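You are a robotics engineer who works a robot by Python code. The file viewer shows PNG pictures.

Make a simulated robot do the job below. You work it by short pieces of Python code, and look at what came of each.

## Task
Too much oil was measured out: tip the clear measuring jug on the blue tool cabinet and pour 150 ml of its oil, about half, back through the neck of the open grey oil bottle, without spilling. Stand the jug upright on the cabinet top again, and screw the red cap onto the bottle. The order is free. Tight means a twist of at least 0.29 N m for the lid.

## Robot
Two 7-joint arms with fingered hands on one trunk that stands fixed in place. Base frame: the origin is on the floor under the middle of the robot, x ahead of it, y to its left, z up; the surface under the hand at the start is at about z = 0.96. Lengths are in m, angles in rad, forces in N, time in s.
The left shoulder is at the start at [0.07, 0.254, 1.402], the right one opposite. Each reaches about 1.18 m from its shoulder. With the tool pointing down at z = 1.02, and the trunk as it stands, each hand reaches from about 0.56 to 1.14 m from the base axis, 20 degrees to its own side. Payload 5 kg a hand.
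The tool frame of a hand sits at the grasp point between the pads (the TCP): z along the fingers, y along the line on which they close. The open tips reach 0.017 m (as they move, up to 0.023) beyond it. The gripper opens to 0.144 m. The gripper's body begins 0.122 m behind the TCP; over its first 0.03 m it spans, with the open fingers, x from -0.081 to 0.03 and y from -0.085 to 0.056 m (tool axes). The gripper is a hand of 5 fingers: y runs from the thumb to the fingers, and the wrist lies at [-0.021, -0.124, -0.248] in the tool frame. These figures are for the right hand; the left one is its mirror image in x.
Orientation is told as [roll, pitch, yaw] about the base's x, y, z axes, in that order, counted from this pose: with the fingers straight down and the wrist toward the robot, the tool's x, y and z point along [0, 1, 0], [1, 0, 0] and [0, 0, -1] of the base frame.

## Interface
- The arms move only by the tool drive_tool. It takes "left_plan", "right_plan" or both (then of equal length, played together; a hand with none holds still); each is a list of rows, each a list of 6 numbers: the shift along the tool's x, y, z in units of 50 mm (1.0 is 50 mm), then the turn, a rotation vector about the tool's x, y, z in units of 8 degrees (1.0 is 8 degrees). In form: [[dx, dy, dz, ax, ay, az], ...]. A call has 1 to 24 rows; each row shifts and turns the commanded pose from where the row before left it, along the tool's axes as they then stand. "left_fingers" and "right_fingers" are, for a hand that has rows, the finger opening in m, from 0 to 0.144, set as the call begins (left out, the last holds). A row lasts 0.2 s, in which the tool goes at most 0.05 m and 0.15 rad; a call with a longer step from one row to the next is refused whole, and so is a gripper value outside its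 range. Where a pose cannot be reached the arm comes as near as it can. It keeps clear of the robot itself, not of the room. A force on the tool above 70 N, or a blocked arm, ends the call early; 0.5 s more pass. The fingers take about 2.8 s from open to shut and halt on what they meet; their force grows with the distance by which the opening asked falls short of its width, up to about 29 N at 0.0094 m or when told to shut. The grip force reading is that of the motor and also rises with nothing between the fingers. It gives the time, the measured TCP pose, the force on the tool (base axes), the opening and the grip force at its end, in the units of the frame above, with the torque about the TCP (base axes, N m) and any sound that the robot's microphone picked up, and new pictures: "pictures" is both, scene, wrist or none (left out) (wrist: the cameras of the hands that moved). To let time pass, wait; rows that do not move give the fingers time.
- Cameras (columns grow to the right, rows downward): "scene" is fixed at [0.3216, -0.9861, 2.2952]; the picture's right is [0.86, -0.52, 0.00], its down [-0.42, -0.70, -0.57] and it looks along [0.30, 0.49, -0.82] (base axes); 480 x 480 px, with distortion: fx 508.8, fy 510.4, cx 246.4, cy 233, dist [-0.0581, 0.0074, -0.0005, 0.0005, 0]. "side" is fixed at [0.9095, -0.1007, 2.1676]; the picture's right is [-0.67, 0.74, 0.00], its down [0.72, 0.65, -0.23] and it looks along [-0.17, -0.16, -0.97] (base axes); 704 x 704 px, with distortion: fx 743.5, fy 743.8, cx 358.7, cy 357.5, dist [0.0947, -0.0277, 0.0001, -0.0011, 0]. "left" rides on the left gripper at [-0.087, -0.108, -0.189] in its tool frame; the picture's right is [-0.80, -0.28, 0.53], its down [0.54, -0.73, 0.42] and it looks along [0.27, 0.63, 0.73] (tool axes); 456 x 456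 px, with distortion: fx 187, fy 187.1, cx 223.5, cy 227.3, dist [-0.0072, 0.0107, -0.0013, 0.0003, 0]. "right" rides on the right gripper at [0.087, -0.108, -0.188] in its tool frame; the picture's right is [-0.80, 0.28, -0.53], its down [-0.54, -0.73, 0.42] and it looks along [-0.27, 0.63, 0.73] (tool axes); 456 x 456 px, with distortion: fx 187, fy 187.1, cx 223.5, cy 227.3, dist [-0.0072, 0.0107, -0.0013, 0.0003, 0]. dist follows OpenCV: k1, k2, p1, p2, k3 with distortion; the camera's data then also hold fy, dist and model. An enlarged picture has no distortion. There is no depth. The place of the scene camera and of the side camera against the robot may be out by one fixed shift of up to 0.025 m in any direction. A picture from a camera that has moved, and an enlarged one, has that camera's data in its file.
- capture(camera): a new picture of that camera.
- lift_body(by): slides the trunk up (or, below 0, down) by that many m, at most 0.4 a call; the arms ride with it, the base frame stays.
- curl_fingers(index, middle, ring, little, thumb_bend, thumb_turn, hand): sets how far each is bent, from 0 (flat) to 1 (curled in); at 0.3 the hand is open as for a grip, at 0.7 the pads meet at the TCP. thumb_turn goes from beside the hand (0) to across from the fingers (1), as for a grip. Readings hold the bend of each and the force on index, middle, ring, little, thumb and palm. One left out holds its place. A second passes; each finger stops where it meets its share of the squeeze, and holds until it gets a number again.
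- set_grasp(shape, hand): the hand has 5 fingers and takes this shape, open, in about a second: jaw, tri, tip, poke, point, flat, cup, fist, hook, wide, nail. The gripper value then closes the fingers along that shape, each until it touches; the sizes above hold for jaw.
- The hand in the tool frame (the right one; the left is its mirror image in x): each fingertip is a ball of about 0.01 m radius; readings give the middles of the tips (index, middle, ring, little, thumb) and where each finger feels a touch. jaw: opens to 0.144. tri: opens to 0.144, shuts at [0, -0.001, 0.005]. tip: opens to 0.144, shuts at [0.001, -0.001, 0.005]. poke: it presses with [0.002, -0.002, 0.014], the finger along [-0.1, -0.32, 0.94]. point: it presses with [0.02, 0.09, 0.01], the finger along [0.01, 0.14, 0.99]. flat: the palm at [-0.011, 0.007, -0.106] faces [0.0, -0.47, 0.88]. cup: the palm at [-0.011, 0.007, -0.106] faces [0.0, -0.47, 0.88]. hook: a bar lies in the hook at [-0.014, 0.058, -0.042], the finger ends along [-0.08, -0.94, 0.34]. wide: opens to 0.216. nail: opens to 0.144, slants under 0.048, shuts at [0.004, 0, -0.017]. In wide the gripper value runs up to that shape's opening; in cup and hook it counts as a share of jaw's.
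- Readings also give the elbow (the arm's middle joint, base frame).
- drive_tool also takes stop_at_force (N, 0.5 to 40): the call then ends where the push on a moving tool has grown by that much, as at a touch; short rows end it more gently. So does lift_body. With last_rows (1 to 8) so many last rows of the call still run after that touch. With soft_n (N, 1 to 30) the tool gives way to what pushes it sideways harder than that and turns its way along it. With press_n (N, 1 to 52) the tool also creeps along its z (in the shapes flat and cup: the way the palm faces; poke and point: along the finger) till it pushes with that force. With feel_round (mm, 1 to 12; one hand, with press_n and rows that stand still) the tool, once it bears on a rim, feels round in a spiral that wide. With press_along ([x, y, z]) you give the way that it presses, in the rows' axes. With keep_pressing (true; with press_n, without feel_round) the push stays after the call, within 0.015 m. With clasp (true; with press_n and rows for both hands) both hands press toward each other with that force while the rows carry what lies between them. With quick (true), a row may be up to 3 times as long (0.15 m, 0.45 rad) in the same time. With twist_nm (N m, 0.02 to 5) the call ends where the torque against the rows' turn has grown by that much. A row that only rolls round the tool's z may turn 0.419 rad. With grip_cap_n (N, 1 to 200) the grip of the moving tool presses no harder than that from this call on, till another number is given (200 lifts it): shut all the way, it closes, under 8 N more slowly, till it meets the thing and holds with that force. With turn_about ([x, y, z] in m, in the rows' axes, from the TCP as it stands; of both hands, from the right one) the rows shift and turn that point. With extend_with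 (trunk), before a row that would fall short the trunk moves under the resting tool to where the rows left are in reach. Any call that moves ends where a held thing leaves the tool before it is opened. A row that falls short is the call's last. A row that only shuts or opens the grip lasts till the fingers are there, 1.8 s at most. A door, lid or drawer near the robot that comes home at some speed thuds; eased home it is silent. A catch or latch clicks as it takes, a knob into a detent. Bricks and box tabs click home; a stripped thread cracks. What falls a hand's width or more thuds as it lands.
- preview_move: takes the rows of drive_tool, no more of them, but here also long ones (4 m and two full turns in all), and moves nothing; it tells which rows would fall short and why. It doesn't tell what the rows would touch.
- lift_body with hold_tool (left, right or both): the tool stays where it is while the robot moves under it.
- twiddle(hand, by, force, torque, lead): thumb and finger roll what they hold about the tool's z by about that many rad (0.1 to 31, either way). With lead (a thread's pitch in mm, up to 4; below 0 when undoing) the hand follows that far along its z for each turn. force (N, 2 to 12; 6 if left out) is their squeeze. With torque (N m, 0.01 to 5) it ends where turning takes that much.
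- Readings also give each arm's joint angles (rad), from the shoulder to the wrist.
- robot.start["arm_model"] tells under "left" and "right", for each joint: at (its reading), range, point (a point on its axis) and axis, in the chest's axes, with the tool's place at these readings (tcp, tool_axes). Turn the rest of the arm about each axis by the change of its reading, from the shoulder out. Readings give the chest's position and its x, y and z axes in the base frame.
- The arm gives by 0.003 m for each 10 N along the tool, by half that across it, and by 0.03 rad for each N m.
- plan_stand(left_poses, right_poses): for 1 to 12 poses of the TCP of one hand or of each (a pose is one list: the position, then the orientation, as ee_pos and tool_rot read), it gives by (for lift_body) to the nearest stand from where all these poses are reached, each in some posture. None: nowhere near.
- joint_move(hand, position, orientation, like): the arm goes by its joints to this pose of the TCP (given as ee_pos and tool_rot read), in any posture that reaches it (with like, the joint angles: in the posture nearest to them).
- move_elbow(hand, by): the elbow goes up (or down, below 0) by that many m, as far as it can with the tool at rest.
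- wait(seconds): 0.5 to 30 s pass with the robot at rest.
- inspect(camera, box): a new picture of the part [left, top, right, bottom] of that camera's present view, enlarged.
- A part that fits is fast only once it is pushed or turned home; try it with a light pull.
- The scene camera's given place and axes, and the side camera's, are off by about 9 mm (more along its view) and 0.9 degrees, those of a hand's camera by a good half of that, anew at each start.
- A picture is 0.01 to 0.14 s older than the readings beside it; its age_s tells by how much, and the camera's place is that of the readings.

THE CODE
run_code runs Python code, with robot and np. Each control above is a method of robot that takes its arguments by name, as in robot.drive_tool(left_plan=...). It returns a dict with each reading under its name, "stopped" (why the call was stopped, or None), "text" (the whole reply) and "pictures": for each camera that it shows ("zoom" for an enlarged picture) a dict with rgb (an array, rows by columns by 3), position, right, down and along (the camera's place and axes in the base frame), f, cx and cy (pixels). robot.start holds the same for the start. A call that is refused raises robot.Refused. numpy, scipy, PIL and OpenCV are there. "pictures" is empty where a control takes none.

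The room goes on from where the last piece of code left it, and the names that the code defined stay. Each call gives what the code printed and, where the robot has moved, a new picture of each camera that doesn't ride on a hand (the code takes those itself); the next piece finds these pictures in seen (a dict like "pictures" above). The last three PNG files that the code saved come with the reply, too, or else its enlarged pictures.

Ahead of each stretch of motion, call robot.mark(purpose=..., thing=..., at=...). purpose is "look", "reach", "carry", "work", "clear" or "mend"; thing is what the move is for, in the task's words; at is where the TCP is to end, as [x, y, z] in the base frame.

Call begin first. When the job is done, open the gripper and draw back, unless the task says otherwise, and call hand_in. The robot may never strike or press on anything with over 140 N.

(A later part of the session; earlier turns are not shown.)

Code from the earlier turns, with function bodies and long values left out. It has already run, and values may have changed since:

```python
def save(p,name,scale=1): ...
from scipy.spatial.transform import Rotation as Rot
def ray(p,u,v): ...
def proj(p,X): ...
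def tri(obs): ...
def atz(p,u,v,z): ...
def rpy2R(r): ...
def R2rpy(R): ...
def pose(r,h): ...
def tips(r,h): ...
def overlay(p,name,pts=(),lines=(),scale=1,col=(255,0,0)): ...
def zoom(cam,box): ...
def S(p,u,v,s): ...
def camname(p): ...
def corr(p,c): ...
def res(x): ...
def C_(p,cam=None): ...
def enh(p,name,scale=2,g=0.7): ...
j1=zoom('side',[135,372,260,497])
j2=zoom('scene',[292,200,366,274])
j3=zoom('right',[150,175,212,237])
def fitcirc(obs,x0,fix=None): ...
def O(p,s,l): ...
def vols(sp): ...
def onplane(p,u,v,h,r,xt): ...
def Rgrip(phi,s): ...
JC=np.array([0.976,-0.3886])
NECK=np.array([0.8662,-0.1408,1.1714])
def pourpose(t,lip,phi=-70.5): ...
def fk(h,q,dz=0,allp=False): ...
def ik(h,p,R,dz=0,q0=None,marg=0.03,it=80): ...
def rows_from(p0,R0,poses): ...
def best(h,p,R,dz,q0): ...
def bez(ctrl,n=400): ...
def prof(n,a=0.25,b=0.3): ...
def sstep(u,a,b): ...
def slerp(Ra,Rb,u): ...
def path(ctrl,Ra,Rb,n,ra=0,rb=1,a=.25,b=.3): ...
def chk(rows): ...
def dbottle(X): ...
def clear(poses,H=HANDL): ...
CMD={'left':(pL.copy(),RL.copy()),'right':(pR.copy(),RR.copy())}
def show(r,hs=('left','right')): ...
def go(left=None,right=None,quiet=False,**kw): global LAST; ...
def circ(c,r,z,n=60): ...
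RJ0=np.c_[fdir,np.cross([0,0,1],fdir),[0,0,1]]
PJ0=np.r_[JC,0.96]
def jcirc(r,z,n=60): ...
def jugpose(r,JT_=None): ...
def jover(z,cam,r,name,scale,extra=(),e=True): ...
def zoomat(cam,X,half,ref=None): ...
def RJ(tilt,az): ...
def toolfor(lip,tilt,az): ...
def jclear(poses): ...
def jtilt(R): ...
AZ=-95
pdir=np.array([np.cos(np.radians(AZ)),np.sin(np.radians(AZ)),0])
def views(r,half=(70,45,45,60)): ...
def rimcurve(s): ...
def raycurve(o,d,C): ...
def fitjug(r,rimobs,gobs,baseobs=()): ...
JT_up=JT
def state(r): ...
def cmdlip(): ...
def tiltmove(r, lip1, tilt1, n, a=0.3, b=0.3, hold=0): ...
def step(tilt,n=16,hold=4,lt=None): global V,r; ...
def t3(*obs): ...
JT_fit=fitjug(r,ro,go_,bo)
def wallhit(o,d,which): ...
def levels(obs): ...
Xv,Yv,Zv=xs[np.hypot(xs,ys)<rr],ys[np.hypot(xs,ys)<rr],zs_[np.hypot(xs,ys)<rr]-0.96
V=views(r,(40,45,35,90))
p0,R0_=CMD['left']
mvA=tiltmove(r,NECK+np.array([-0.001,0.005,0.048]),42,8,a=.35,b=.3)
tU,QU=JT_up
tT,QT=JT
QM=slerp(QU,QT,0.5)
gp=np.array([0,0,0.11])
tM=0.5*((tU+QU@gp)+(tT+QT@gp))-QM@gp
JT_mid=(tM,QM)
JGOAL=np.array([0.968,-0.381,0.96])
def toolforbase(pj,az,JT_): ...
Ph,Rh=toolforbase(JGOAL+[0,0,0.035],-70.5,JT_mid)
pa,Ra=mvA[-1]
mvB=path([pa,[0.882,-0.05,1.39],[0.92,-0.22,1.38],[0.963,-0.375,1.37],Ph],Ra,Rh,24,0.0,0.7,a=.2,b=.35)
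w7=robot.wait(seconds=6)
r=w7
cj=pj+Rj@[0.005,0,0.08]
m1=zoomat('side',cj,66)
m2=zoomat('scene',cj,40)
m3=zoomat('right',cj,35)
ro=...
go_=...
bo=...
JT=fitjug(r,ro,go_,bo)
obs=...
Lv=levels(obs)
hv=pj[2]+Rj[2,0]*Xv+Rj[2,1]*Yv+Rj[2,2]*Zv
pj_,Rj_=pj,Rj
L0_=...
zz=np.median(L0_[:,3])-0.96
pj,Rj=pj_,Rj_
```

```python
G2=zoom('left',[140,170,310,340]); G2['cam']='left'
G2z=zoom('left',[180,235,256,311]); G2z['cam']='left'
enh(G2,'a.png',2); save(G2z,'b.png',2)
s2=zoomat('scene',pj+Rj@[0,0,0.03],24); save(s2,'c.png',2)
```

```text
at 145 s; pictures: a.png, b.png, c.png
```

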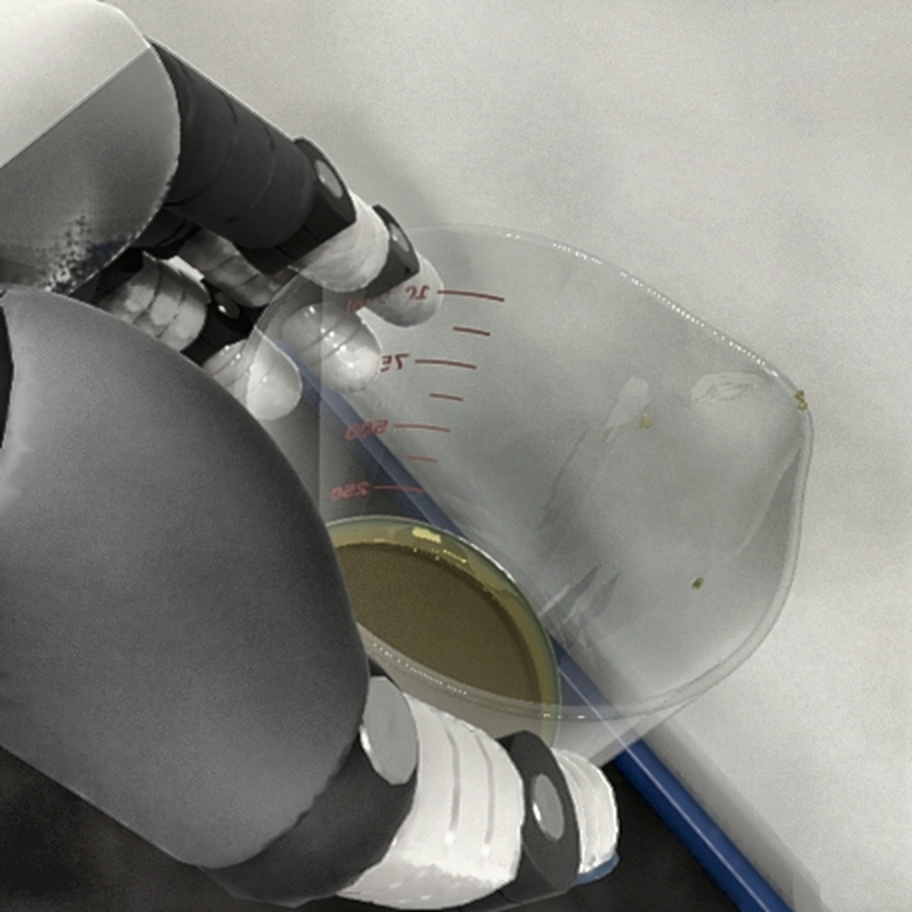

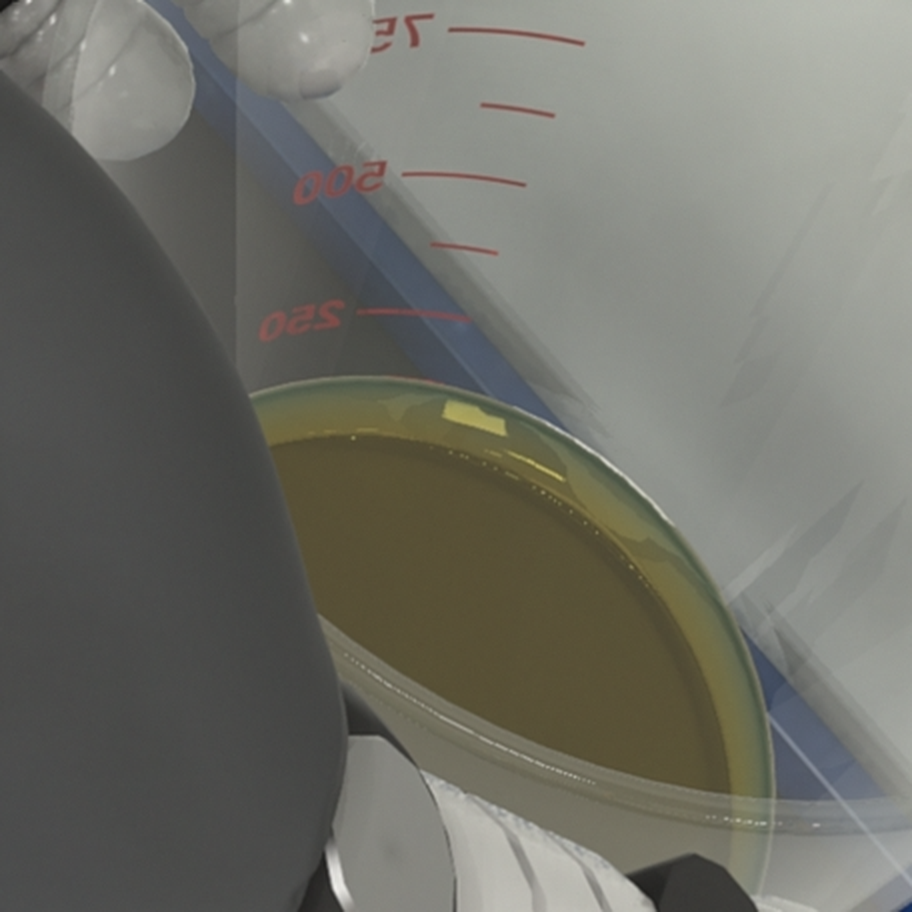

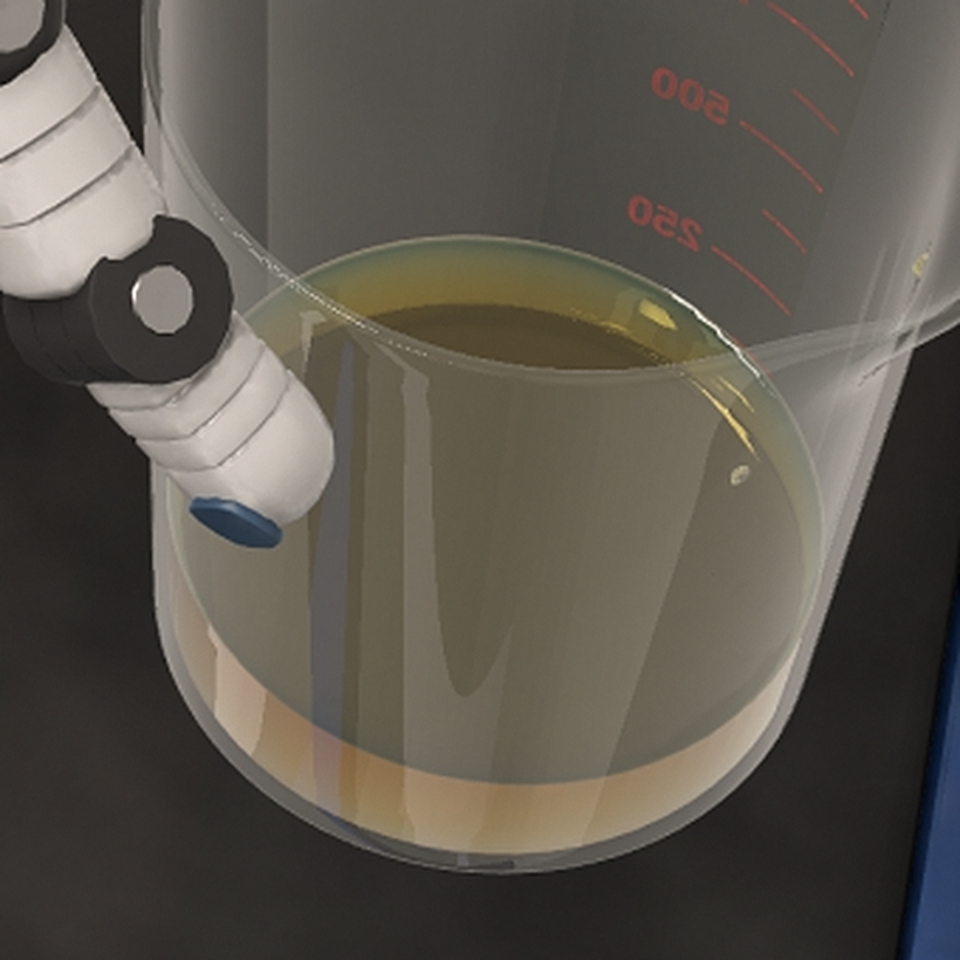

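```python
pm,Rm=pose(r,'left'); pc,Rc=CMD['left']
Pd,Rd=toolforbase(JGOAL+[0.001,-0.001,0.006],-70,JT)
Rd_c=Rd@Rm.T@Rc; Pd_c=Pd-(pm-pc)
mv=path([pc,Pd_c],Rc,Rd_c,5,a=.4,b=.4)
r=go(left=mv,quiet=True); print(jugpose(r)[0])
mv=[(Pd_c-[0,0,0.002*i],Rd_c) for i in range(1,9)]
r=go(left=mv,stop_at_force=2.5); print(r['text'][:300]); print(jugpose(r)[0])
w8=robot.wait(seconds=2); r=w8; print(r['left_mean force'])
G3z=zoom('left',[180,235,256,311]); G3z['cam']='left'; save(G3z,'a.png',2)
j2n=zoom('scene',[292,200,366,274]); save(j2n,'b.png',2); save(j2,'c.png',2)
```

```text
[ 0.9728 -0.3834  0.9675]
left pos [ 0.9679 -0.3751  1.072 ] err mm [0. 0. 0.] rot err deg [0. 0. 0.]
   F [0.0, 0.6, -2.3] T [0.01, 0.05, -0.03] w 0.1168 grip 28.9 ff [11.3, 10.6, 0.0, 0.1, 21.5, 0.0] q [1.36, -0.246, -1.627, 0.686, 0.681, -0.604, 2.054]
stopped: stopped in row 6 (left hand): the force on the tool changed by as much as was asked; the commanded pose now lies on the row's line, as far along as the tool got clock 147.8
clock: 147.8
left_ee_pos: [0.9679, -0.3751, 1.072]
left_tool_rot: [-0.853, 0.032, 0.336]
left_ft_force: [0.0, 0.6, -2.3]
left_ft_torque: [0.01, 0.05, -0.03]
left_gripper_width: 0.1168
left_grip_force: 28.9
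left_shape: jaw
left_bend: [0.33, 0.4, 0.39, 0.4, 0.4, 0.99]
left_finger forces: [11.3, 10.6, 
[ 0.9717 -0.3848  0.9601]
[-0.37, -0.02, -2.34]
at 150 s; pictures: scene, side, a.png, b.png, c.png
```

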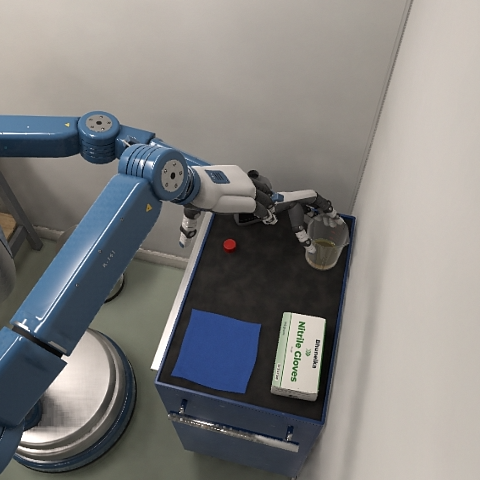

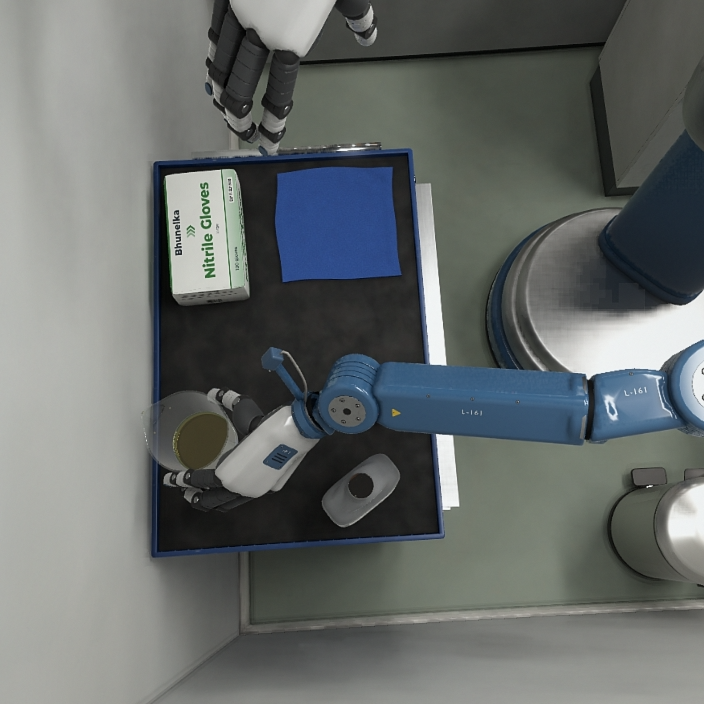

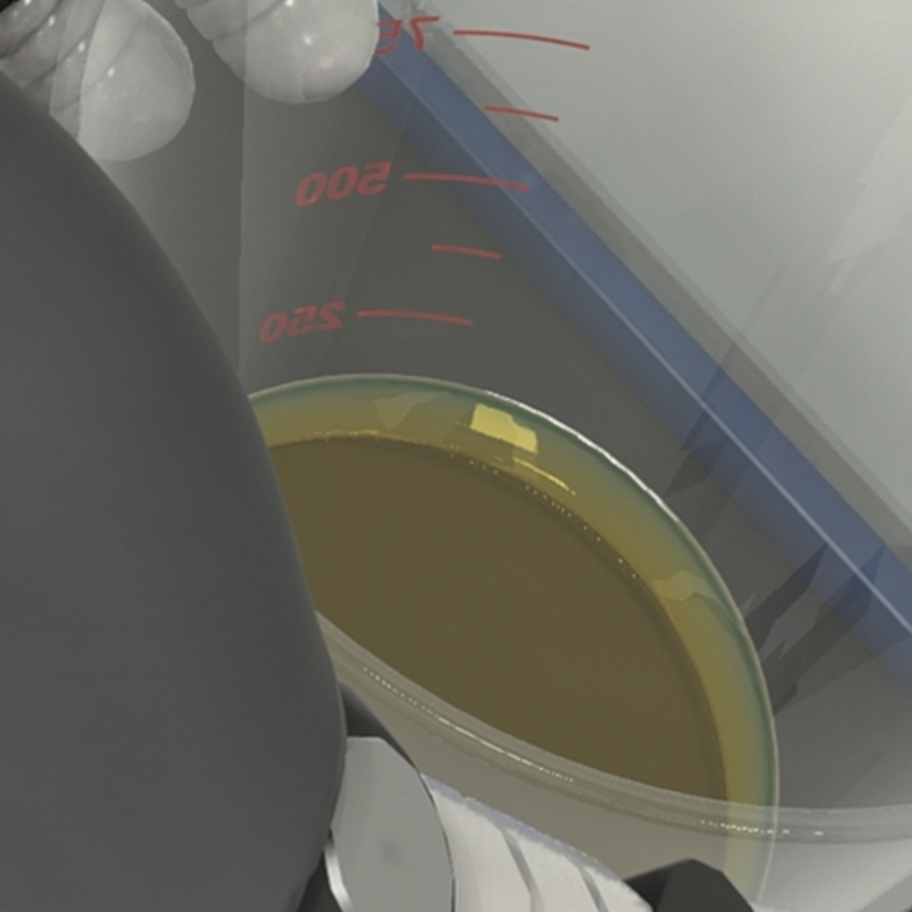

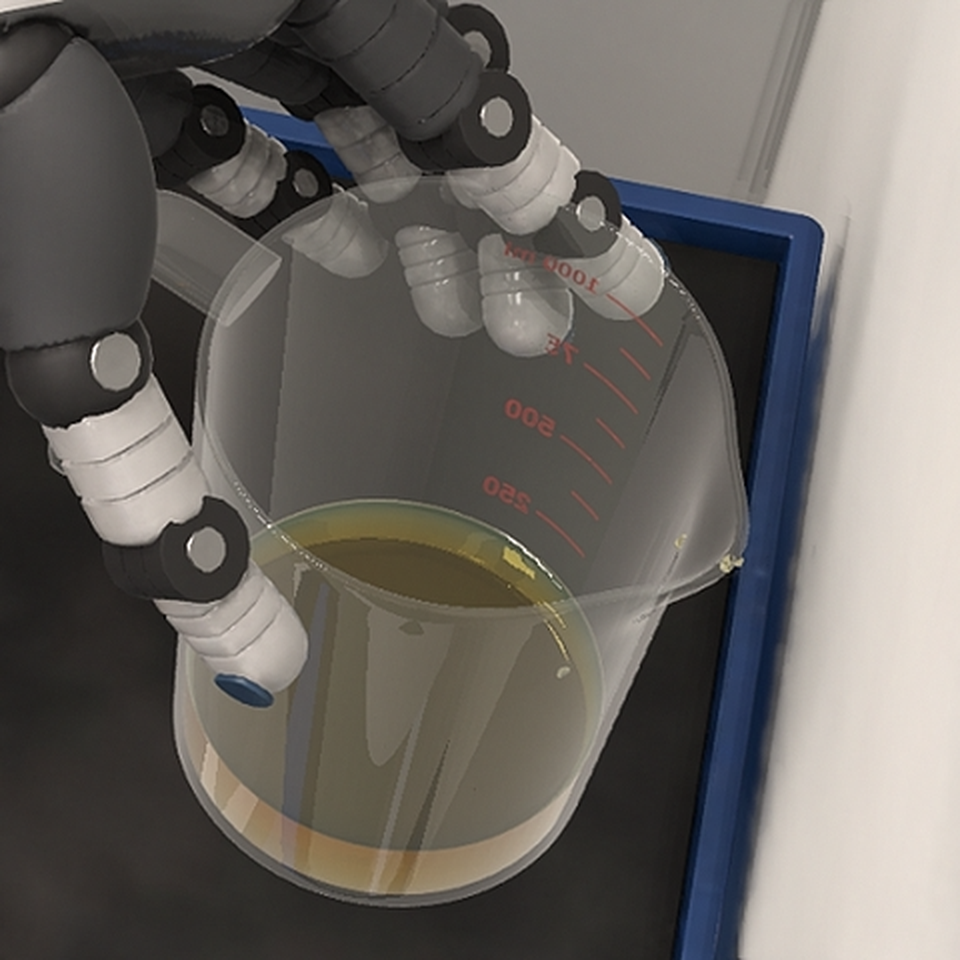

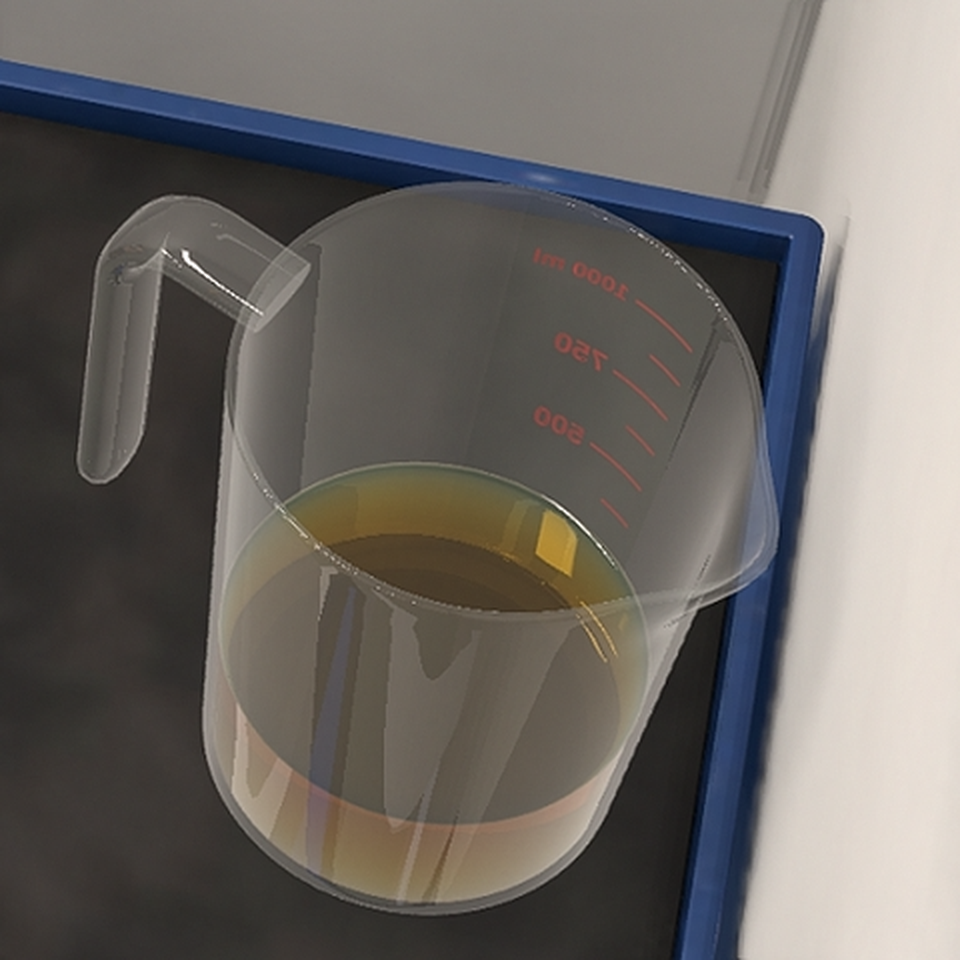

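```python
robot.mark(purpose='clear',thing='clear measuring jug',at=[float(x) for x in CMD['left'][0]])
pc,Rc=CMD['left']
r=go(left=[(pc-[0,0,0.0006],Rc)]*3,left_fingers=0.144)
print(r['left_touch'] if 'left_touch' in r else None)
j1n=zoom('side',[135,372,260,497]); j2n=zoom('scene',[292,200,366,274]); j3n=zoom('right',[150,175,212,237])
G4z=zoom('left',[180,235,256,311]); G4z['cam']='left'; G4=zoom('left',[140,170,310,340]); G4['cam']='left'
save(j1n,'a.png',1.5); save(j2n,'b.png',2); save(G4z,'c.png',2)
```

```text
left pos [ 0.9673 -0.3728  1.0725] err mm [-0.6  2.3  1.1] rot err deg [-0.04 -0.07  0.06]
   F [1.0, 0.1, -0.1] T [-0.02, -0.01, -0.01] w 0.1361 grip 0.1 ff [0.0, 0.0, 0.0, 0.1, 0.0, 0.0] q [1.36, -0.243, -1.627, 0.691, 0.677, -0.607, 2.058]
stopped: None clock 155.3
None
at 156 s; pictures: scene, side, a.png, b.png, c.png
```

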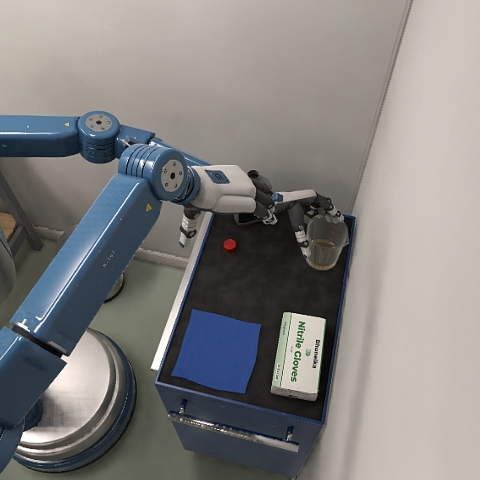

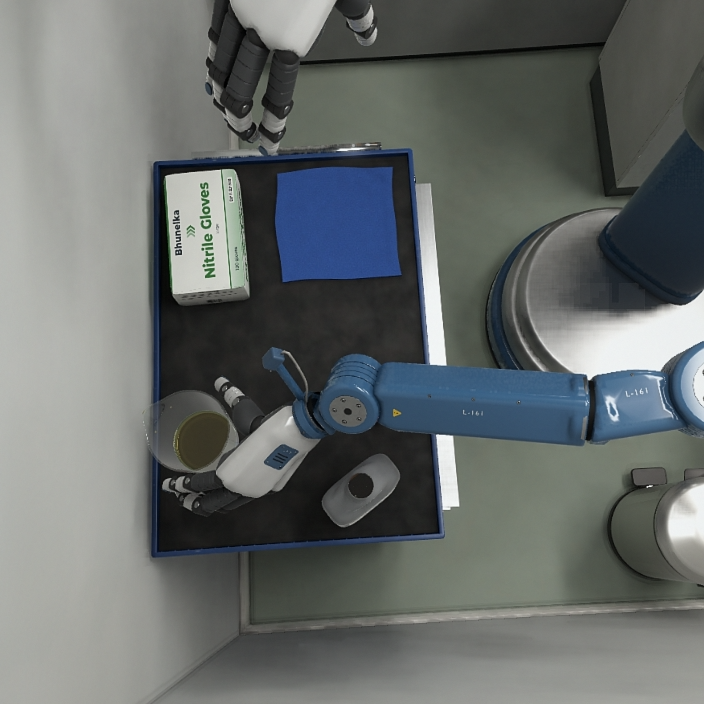

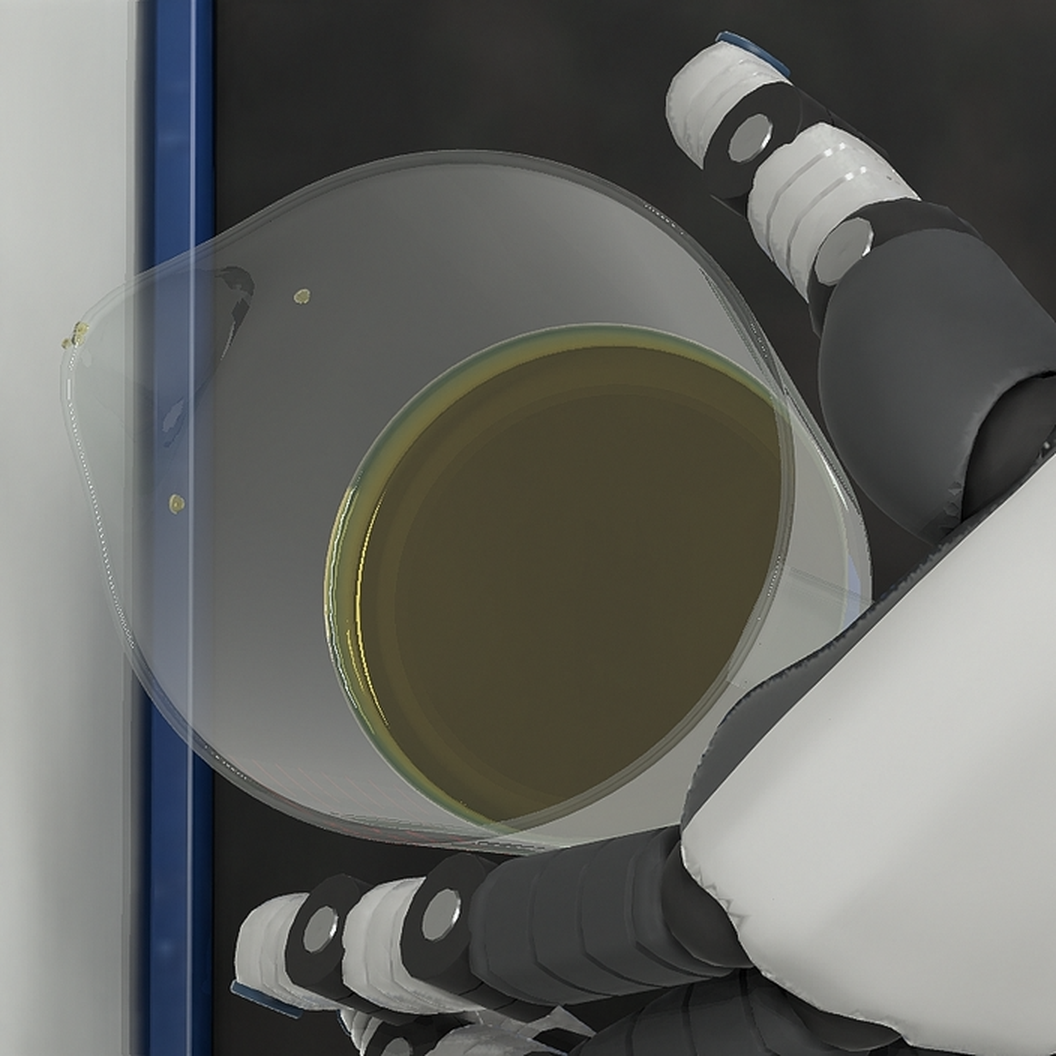

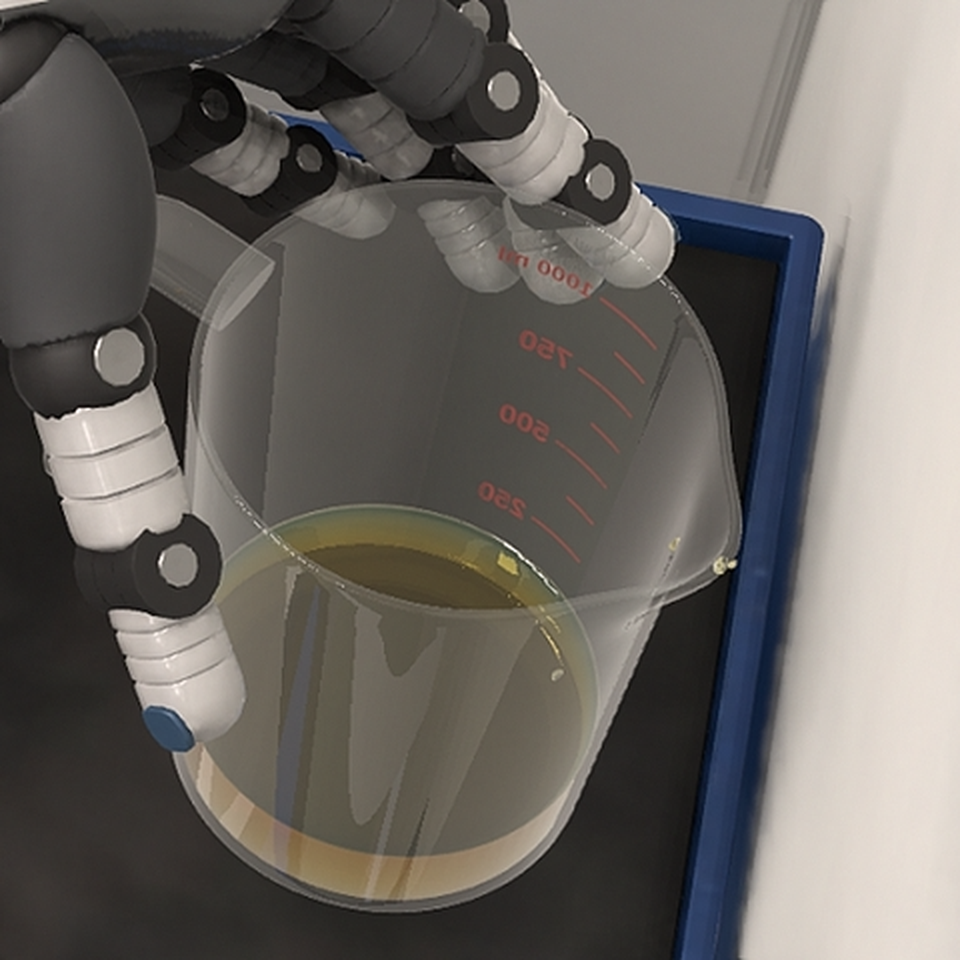

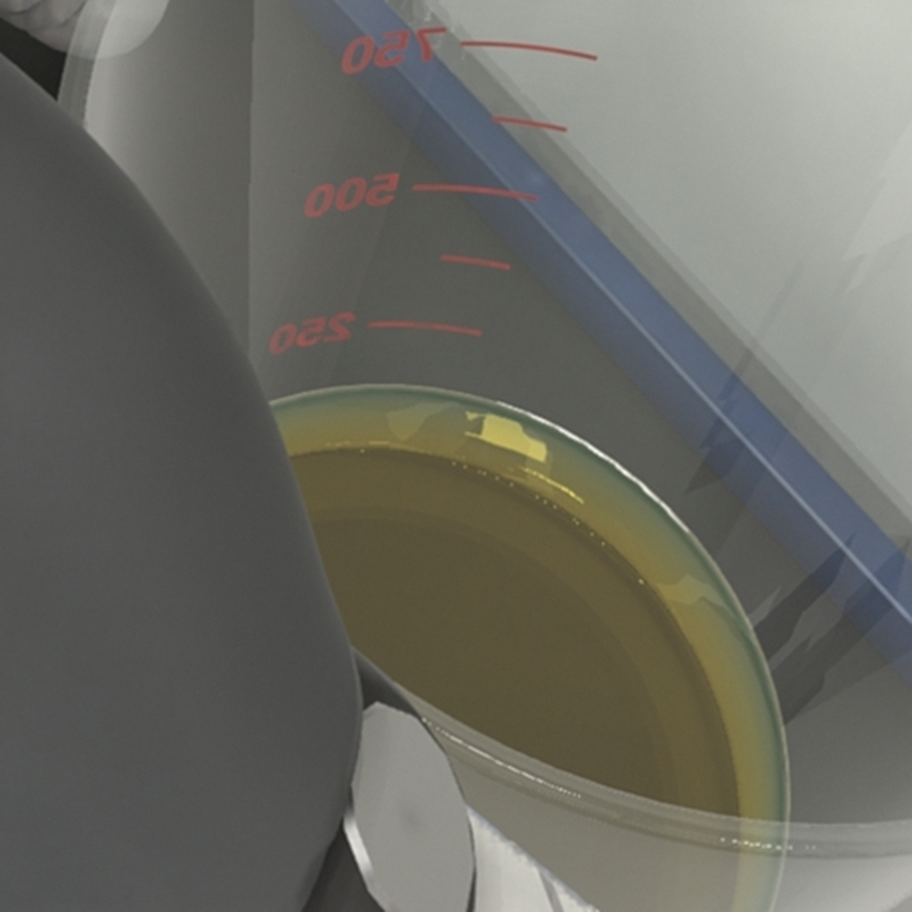

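```python
from scipy.ndimage import map_coordinates, gaussian_filter
def edgefit(p,c,rad,z,angs,span=0.003,chan=None,sign=0):
    img=np.asarray(p['rgb']).astype(float); img=gaussian_filter(img.mean(2) if chan is None else img@np.array(chan),0.8); q=C_(p); out=[]
    for a in np.radians(angs):
        ds=np.linspace(-span,span,61); pr=0
        for da in (-.03,-.015,0,.015,.03):
            uv=proj(q,np.c_[c[0]+(rad+ds)*np.cos(a+da),c[1]+(rad+ds)*np.sin(a+da),np.full(61,z)]); pr=pr+map_coordinates(img,[uv[:,1],uv[:,0]],order=1)
        g=np.gradient(pr); i=np.argmax(g*sign if sign else abs(g)); out.append(ds[i])
    return np.array(out)
rimn=O(j1n,1.5,[(465,150),(360,166),(600,182),(700,250),(780,380),(795,470),(770,600),(700,715),(590,797),(300,812),(190,740)])+O(j2n,2,[(440,180),(340,195),(250,250),(190,380),(225,490),(320,577),(420,613),(520,620),(600,225),(680,300)])
fr=fitcirc(rimn,[.97,-.38,1.1,.06],fix={2:1.1043,3:.0595}); print(fr); JN=fr[0][:2]
# view azimuths: scene camera looks toward about 42 deg
for nm,p,c,z0 in (('start',j2,JC,1.001),('now',j2n,JN,0.9835)):
    rad=0.0505+(z0-1.001)*0.0624
    far=edgefit(p,c,rad,z0,np.arange(20,66,7.5),sign=-1); near=edgefit(p,c,rad-0.001,z0,np.arange(200,246,7.5),chan=[1,0,0],sign=1)
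    b=edgefit(p,c,.0507,.9612,np.arange(200,246,7.5),span=.0015,sign=-1)
    print(nm,np.round(far*1e3,1),np.round(near*1e3,1),np.round(b*1e3,1))
    tn=np.hypot(*(c-C_(p)['position'][:2]))/(C_(p)['position'][2]-z0)
    zz=z0+((np.median(far)-np.median(near)-0.0)/2)/tn; print('  z',zz,'ref to base',zz+np.median(b)/tn)
for z0,z1 in ((0.041,0.0235),): print('ml per mm',np.pi*(0.0487+(0.032-.003)*0.0624)**2*1e3)
```

```text
(array([ 0.969 , -0.3842,  1.1043,  0.0595]), np.float64(0.0009052869610262707))
start [1.3 1.4 1.4 1.5 1.5 1.3 1.6] [ 0.4  0.3  0.3  0.2  0.2 -0.1  0.2] [ 0.2  0.3  0.3  0.2  0.1  0.5 -0.1]
  z 1.0019042634043827 ref to base 1.0022810398228754
now [1.5 1.7 1.8 1.8 2.  1.8 2. ] [ 0.  -0.2 -0.2 -0.3 -0.4 -0.4 -0.3] [-0.2 -0.3 -0.4 -0.4 -0.4 -0.7 -0.6]
  z 0.985107616289697 ref to base 0.9845717441931313
ml per mm 8.01489304258347
at 156 s; pictures: none, as the robot has not moved
```

```python
def markz(p,c,uv,s,off):
    o,d=ray(C_(p),*S(p,*uv,s)[1:]); from scipy.optimize import brentq
    f=lambda z:np.hypot(*((o+d*(z-o[2])/d[2])[:2]-c))-(0.0487+(z-0.963)*0.0624+off)
    zz=np.linspace(1.11,0.96,300); v=np.array([f(z) for z in zz]); i=np.where((v[:-1]<0)&(v[1:]>=0))[0][-1]
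    return brentq(f,zz[i],zz[i+1])-0.96
def redline(p,uv0,s,w=7):
    img=np.asarray(p['rgb']).astype(float); red=np.clip(img[...,0]-img[...,1:].mean(2)-12,0,None)
    u,v=S(p,*uv0,s)[1:]; vs=v+np.linspace(-w,w,57)/s*1.3; pr=map_coordinates(red,[vs,np.full(57,u)],order=1)
    return (uv0[0],((vs*pr).sum()/pr.sum()+.5)*s-.5)
for p,c,mk,s in ((j2n,JN,{1000:(632,322),750:(608,391),500:(584,462),375:(581,509),250:(558,538)},2),(G4z,JN,{750:(555,50),625:(530,122),500:(500,192),375:(475,261),250:(445,327)},2)):
    zs2_={k:markz(p,c,redline(p,uv,s),s,0.003) for k,uv in mk.items()}; print({k:round(v*1e3,2) for k,v in zs2_.items()})
    K=np.array(list(zs2_)); Z=np.array(list(zs2_.values())); co=np.polyfit(Z,K,2); print('ml/mm at 33 mm',np.polyval(np.polyder(co),0.033)/1e3, 'at 60',np.polyval(np.polyder(co),0.06)/1e3)
for nm,p,c,z0 in (('start',j1,JC,1.001),('now',j1n,JN,0.9845)):
    rad=0.0505+(z0-1.001)*0.0624
    an=np.arange(-140,-19,12); e=edgefit(p,c,rad,z0,an,sign=-1,span=.0025); print(nm,np.round(e*1e3,2))
    e=edgefit(p,c,.0595,1.1043,np.array([-170,-160,-150,-140,-130,-120]),sign=-1,span=.002); print('  rim',np.round(e*1e3,2))
for nm,p,c,z0 in (('start',j3,JC,1.001),('now',j3n,JN,0.9845)):
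    rad=0.0505+(z0-1.001)*0.0624
    print(nm,np.round(edgefit(p,c,rad,z0,np.arange(20,60,7.5),sign=-1)*1e3,1),np.round(edgefit(p,c,rad-.001,z0,np.arange(170,230,10),chan=[1,0,0],sign=1)*1e3,1),np.round(edgefit(p,c,.0507,.9612,np.arange(170,230,10),span=.0015,sign=-1)*1e3,1))
bb=zoom('side',[300,430,420,550]); save(bb,'a.png',1.3)
save(zoom('right',[60,145,140,225]),'b.png',2); save(j3n,'c.png',2)
```

```text
{1000: 120.34, 750: 93.72, 500: 65.4, 375: 50.34, 250: 34.66}
ml/mm at 33 mm 7.77030898695559 at 60 8.36843448205261
{750: 98.39, 625: 84.49, 500: 70.3, 375: 55.38, 250: 39.83}
ml/mm at 33 mm 7.7125135672431915 at 60 8.334818446934143
start [ 0.5   0.67  0.67  0.75  0.75  0.83  0.83  0.92  0.92 -0.08  1.  ]
  rim [-2.    0.47  0.47  0.53  0.47  0.47]
now [-0.25 -0.33 -0.33 -0.25 -0.08  0.    0.08  0.25  0.42 -0.42 -0.25]
  rim [ 0.    0.    0.   -0.07  0.    0.  ]
start [2.4 2.4 2.3 2.4 2.3 2. ] [-0.2 -0.3 -0.3 -0.2 -0.1  0.3] [ 0.1  0.1 -0.  -0.2 -0.2 -0.4]
now [1.8 1.9 2.  2.9 3.  2.1] [ 0.2  0.1  0.1  0.  -0.1  2.3] [ 0.  -0.3 -0.4 -0.6 -1.  -0.8]
at 158 s; pictures: a.png, b.png, c.png
```

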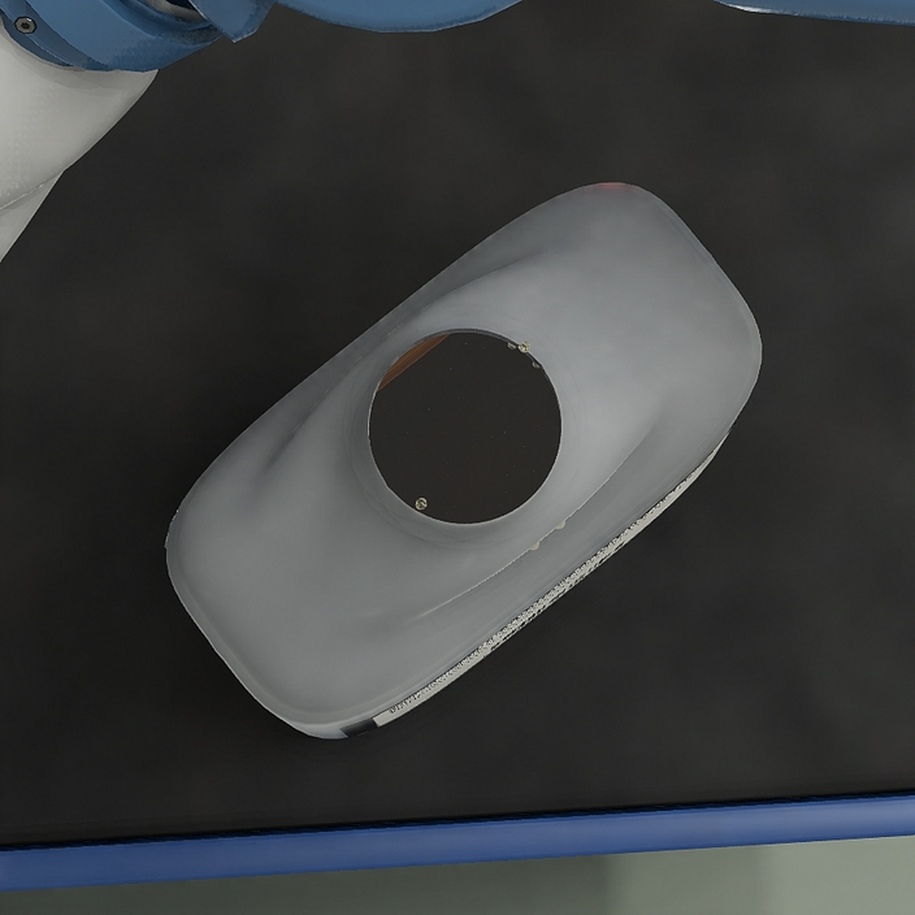

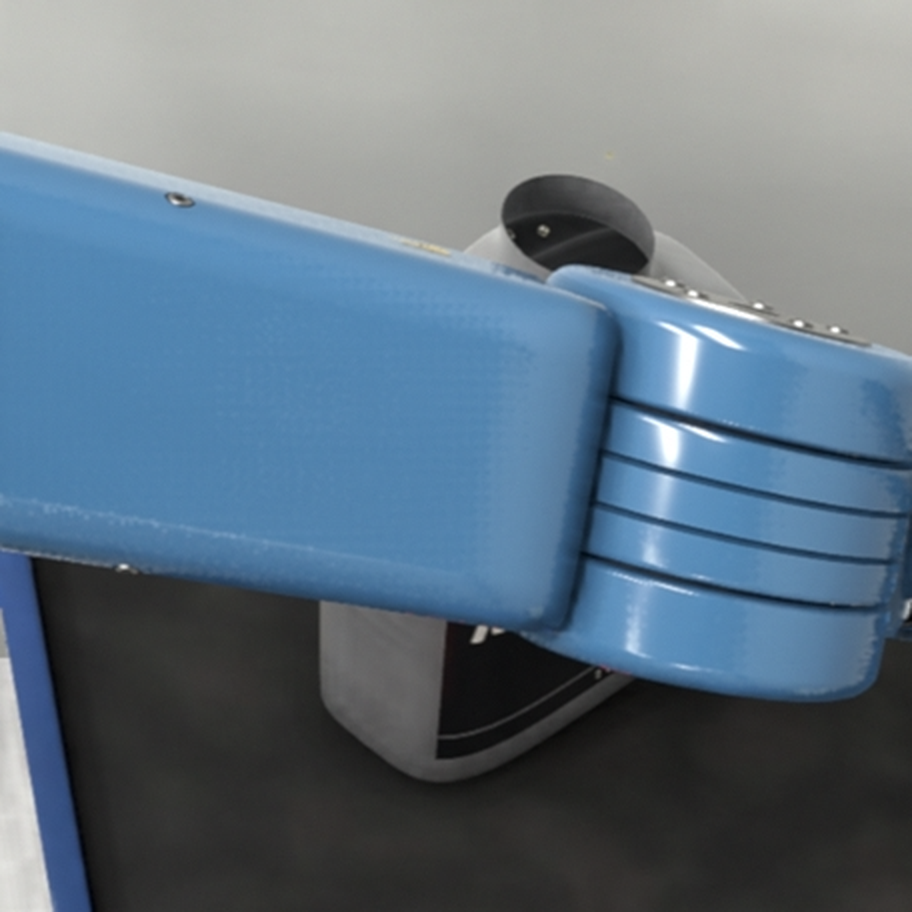

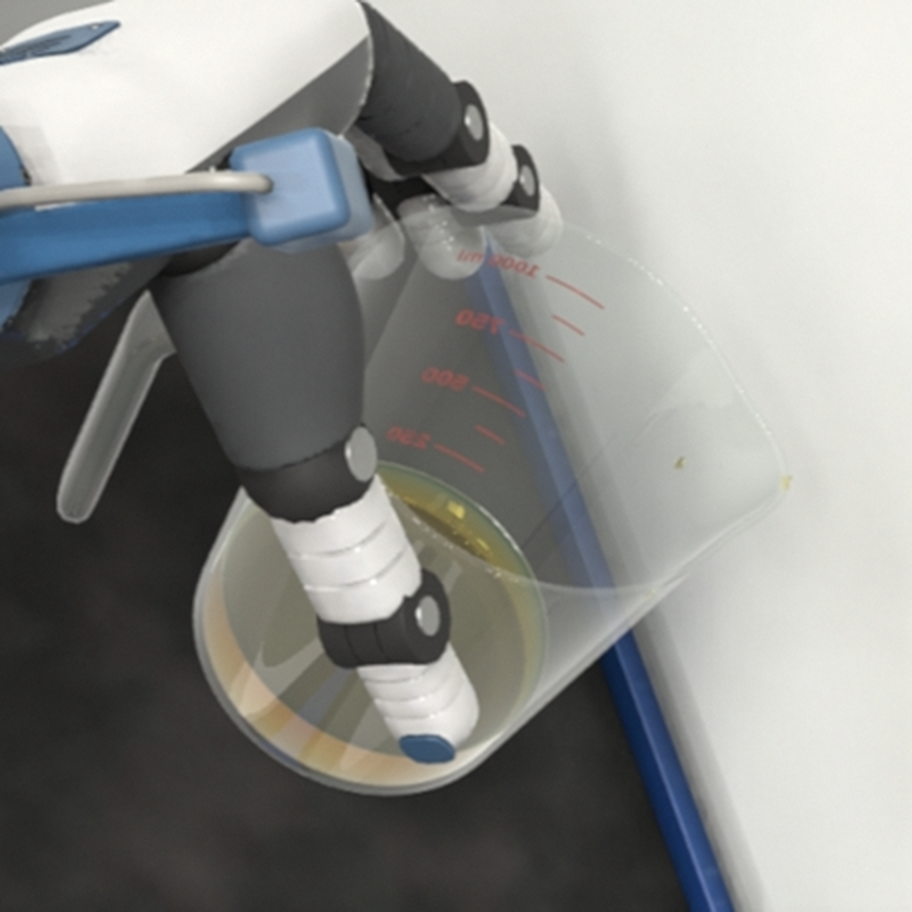

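```python
V_end1=V
robot.mark(purpose='mend',thing='clear measuring jug, to pour the missing oil',at=[0.877,-0.07,1.25])
r=go(left=[CMD['left']]*3,left_fingers=0.0); print(r['left_touch'])
Pset,Rset=CMD['left']; Pset_m,Rset_m=pose(r,'left')
RJn=RJ(0,-69.5); JT=(Rset_m.T@(np.r_[JN,0.96]-Pset_m),Rset_m.T@RJn); JT_up2=JT
q=zoomat('side',np.r_[JN,1.05],66); jover(q,'side',r,'a.png',1.3)
Pe,Re=toolfor(NECK-0.011*pdir+[0,0,0.034],56,AZ); print(Pe)
car=path([Pset,Pset+[0,0.0,0.34],[0.93,-0.28,1.40],[0.885,-0.03,1.40],Pe-[0,0.001,0.002]],Rset,Re,24,0.3,1.0,a=.2,b=.3)
rows=rows_from(Pset,Rset,car); print(chk(rows)); print(jclear(car)); print(clear(car)); print(np.round([jtilt(R) for p,R in car]))
print(robot.preview_move(left_plan=rows_from(Pset,Rset,car[1::2]+[toolfor(NECK+[0,0.006,0.025],t_,AZ) for t_ in (65,72,78)]))['text'])
```

```text
left pos [ 0.9669 -0.3731  1.0725] err mm [-1.   2.   1.1] rot err deg [-0.02 -0.13 -0.06]
   F [-1.2, 0.1, 0.8] T [0.03, 0.02, -0.01] w 0.1103 grip 28.5 ff [12.2, 6.4, 0.0, 0.0, 19.0, 0.0] q [1.36, -0.243, -1.627, 0.691, 0.675, -0.607, 2.058]
stopped: None clock 160.3
[[-0.0089, 0.0578, 0.0056], [0.0151, 0.0538, 0.0056], None, None, [-0.001, -0.0558, 0.0053]]
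[ 0.8752 -0.0599  1.2587]
(24, np.float64(0.0345), np.float64(0.126))
[0.113 0.113 0.112 0.111 0.109 0.106 0.101 0.103 0.106 0.113 0.117 0.111 0.105 0.092 0.077 0.073 0.082 0.088 0.082 0.069 0.052 0.04  0.033 0.031]
[0.036 0.039 0.043 0.052 0.064 0.085 0.108 0.131 0.156 0.18  0.195 0.207 0.208 0.198 0.189 0.181 0.172 0.163 0.153 0.138 0.123 0.112 0.105 0.103]
[ 0.  0.  0.  0.  0.  0.  0.  0.  1.  5.  9. 15. 21. 28. 34. 40. 46. 50. 53. 55. 56. 56. 56. 56.]
every row is in reach
left fingertips at the last pose, as now bent (base frame): [[0.934, -0.097, 1.259], [0.933, -0.075, 1.272], [0.933, -0.058, 1.288], [0.936, -0.048, 1.314], [0.806, -0.082, 1.268]]
at 160 s; pictures: scene, side, a.png
```

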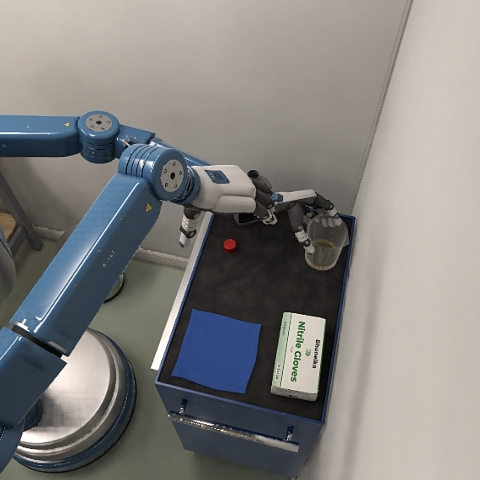

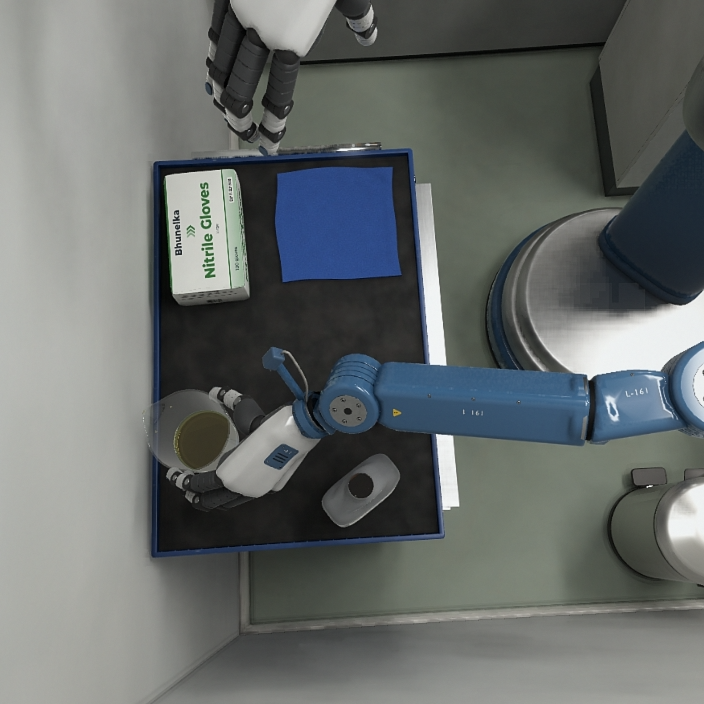

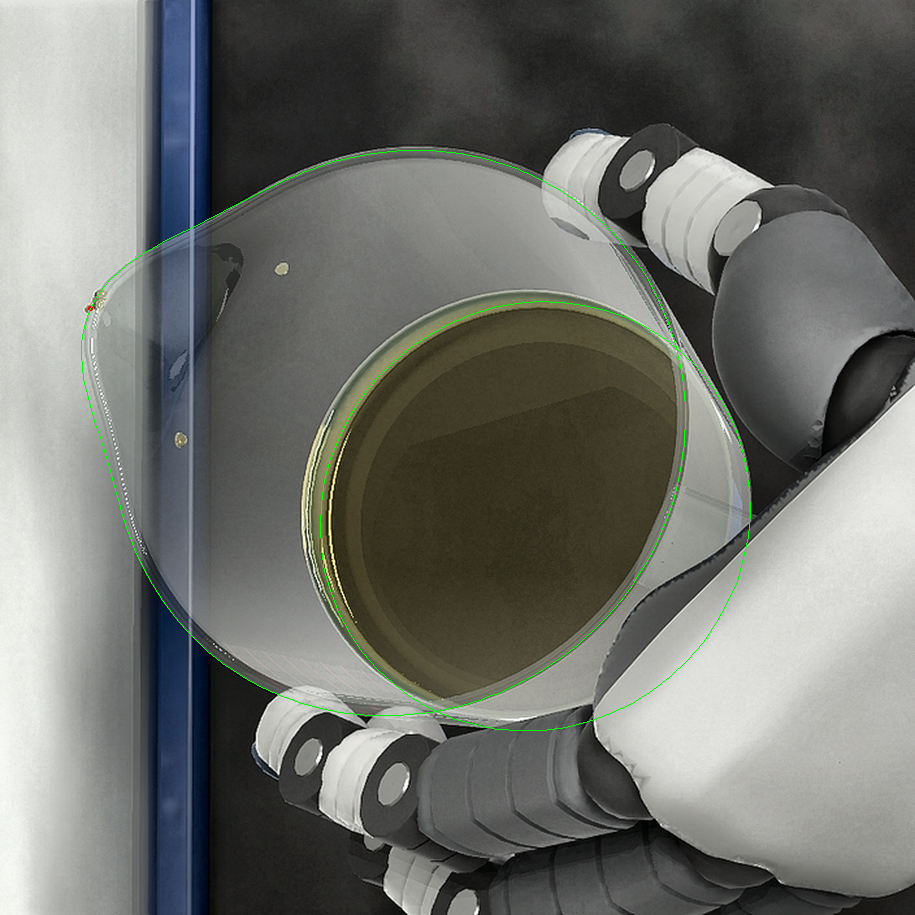

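```python
r=robot.curl_fingers(hand='left',index=0.7,middle=0.7,ring=0.7,thumb_bend=0.7)
show(r,['left']); print(r['left_touch'],r['left_bend']); print(r['text'][:100])
q=zoomat('side',np.r_[JN,1.05],66); jover(q,'side',r,'a.png',1.3)
q=zoomat('scene',np.r_[JN,1.05],40); jover(q,'scene',r,'b.png',2)
```

```text
left pos [ 0.9661 -0.3729  1.072 ] err mm [-1.8  2.2  0.6] rot err deg [ 0.35 -0.48 -0.  ]
   F [1.4, 0.1, 1.2] T [0.2, -0.2, -0.02] w 0.1149 grip 19.2 ff [9.0, 6.6, 4.3, 0.1, 18.4, 0.1] q [1.36, -0.243, -1.63, 0.696, 0.663, -0.611, 2.066]
stopped: None clock 162.0
[[-0.0086, 0.0554, 0.0058], [0.0151, 0.0507, 0.0069], [0.0445, 0.0412, 0.0071], None, [-0.0016, -0.0588, 0.0043]] [0.4, 0.43, 0.48, 0.44, 0.42, 0.99]
clock: 162.0
left_ee_pos: [0.9661, -0.3729, 1.072]
left_tool_rot: [-0.85, 0.022, 0.336]
left_ft_forc
at 162 s; pictures: scene, side, a.png, b.png
```

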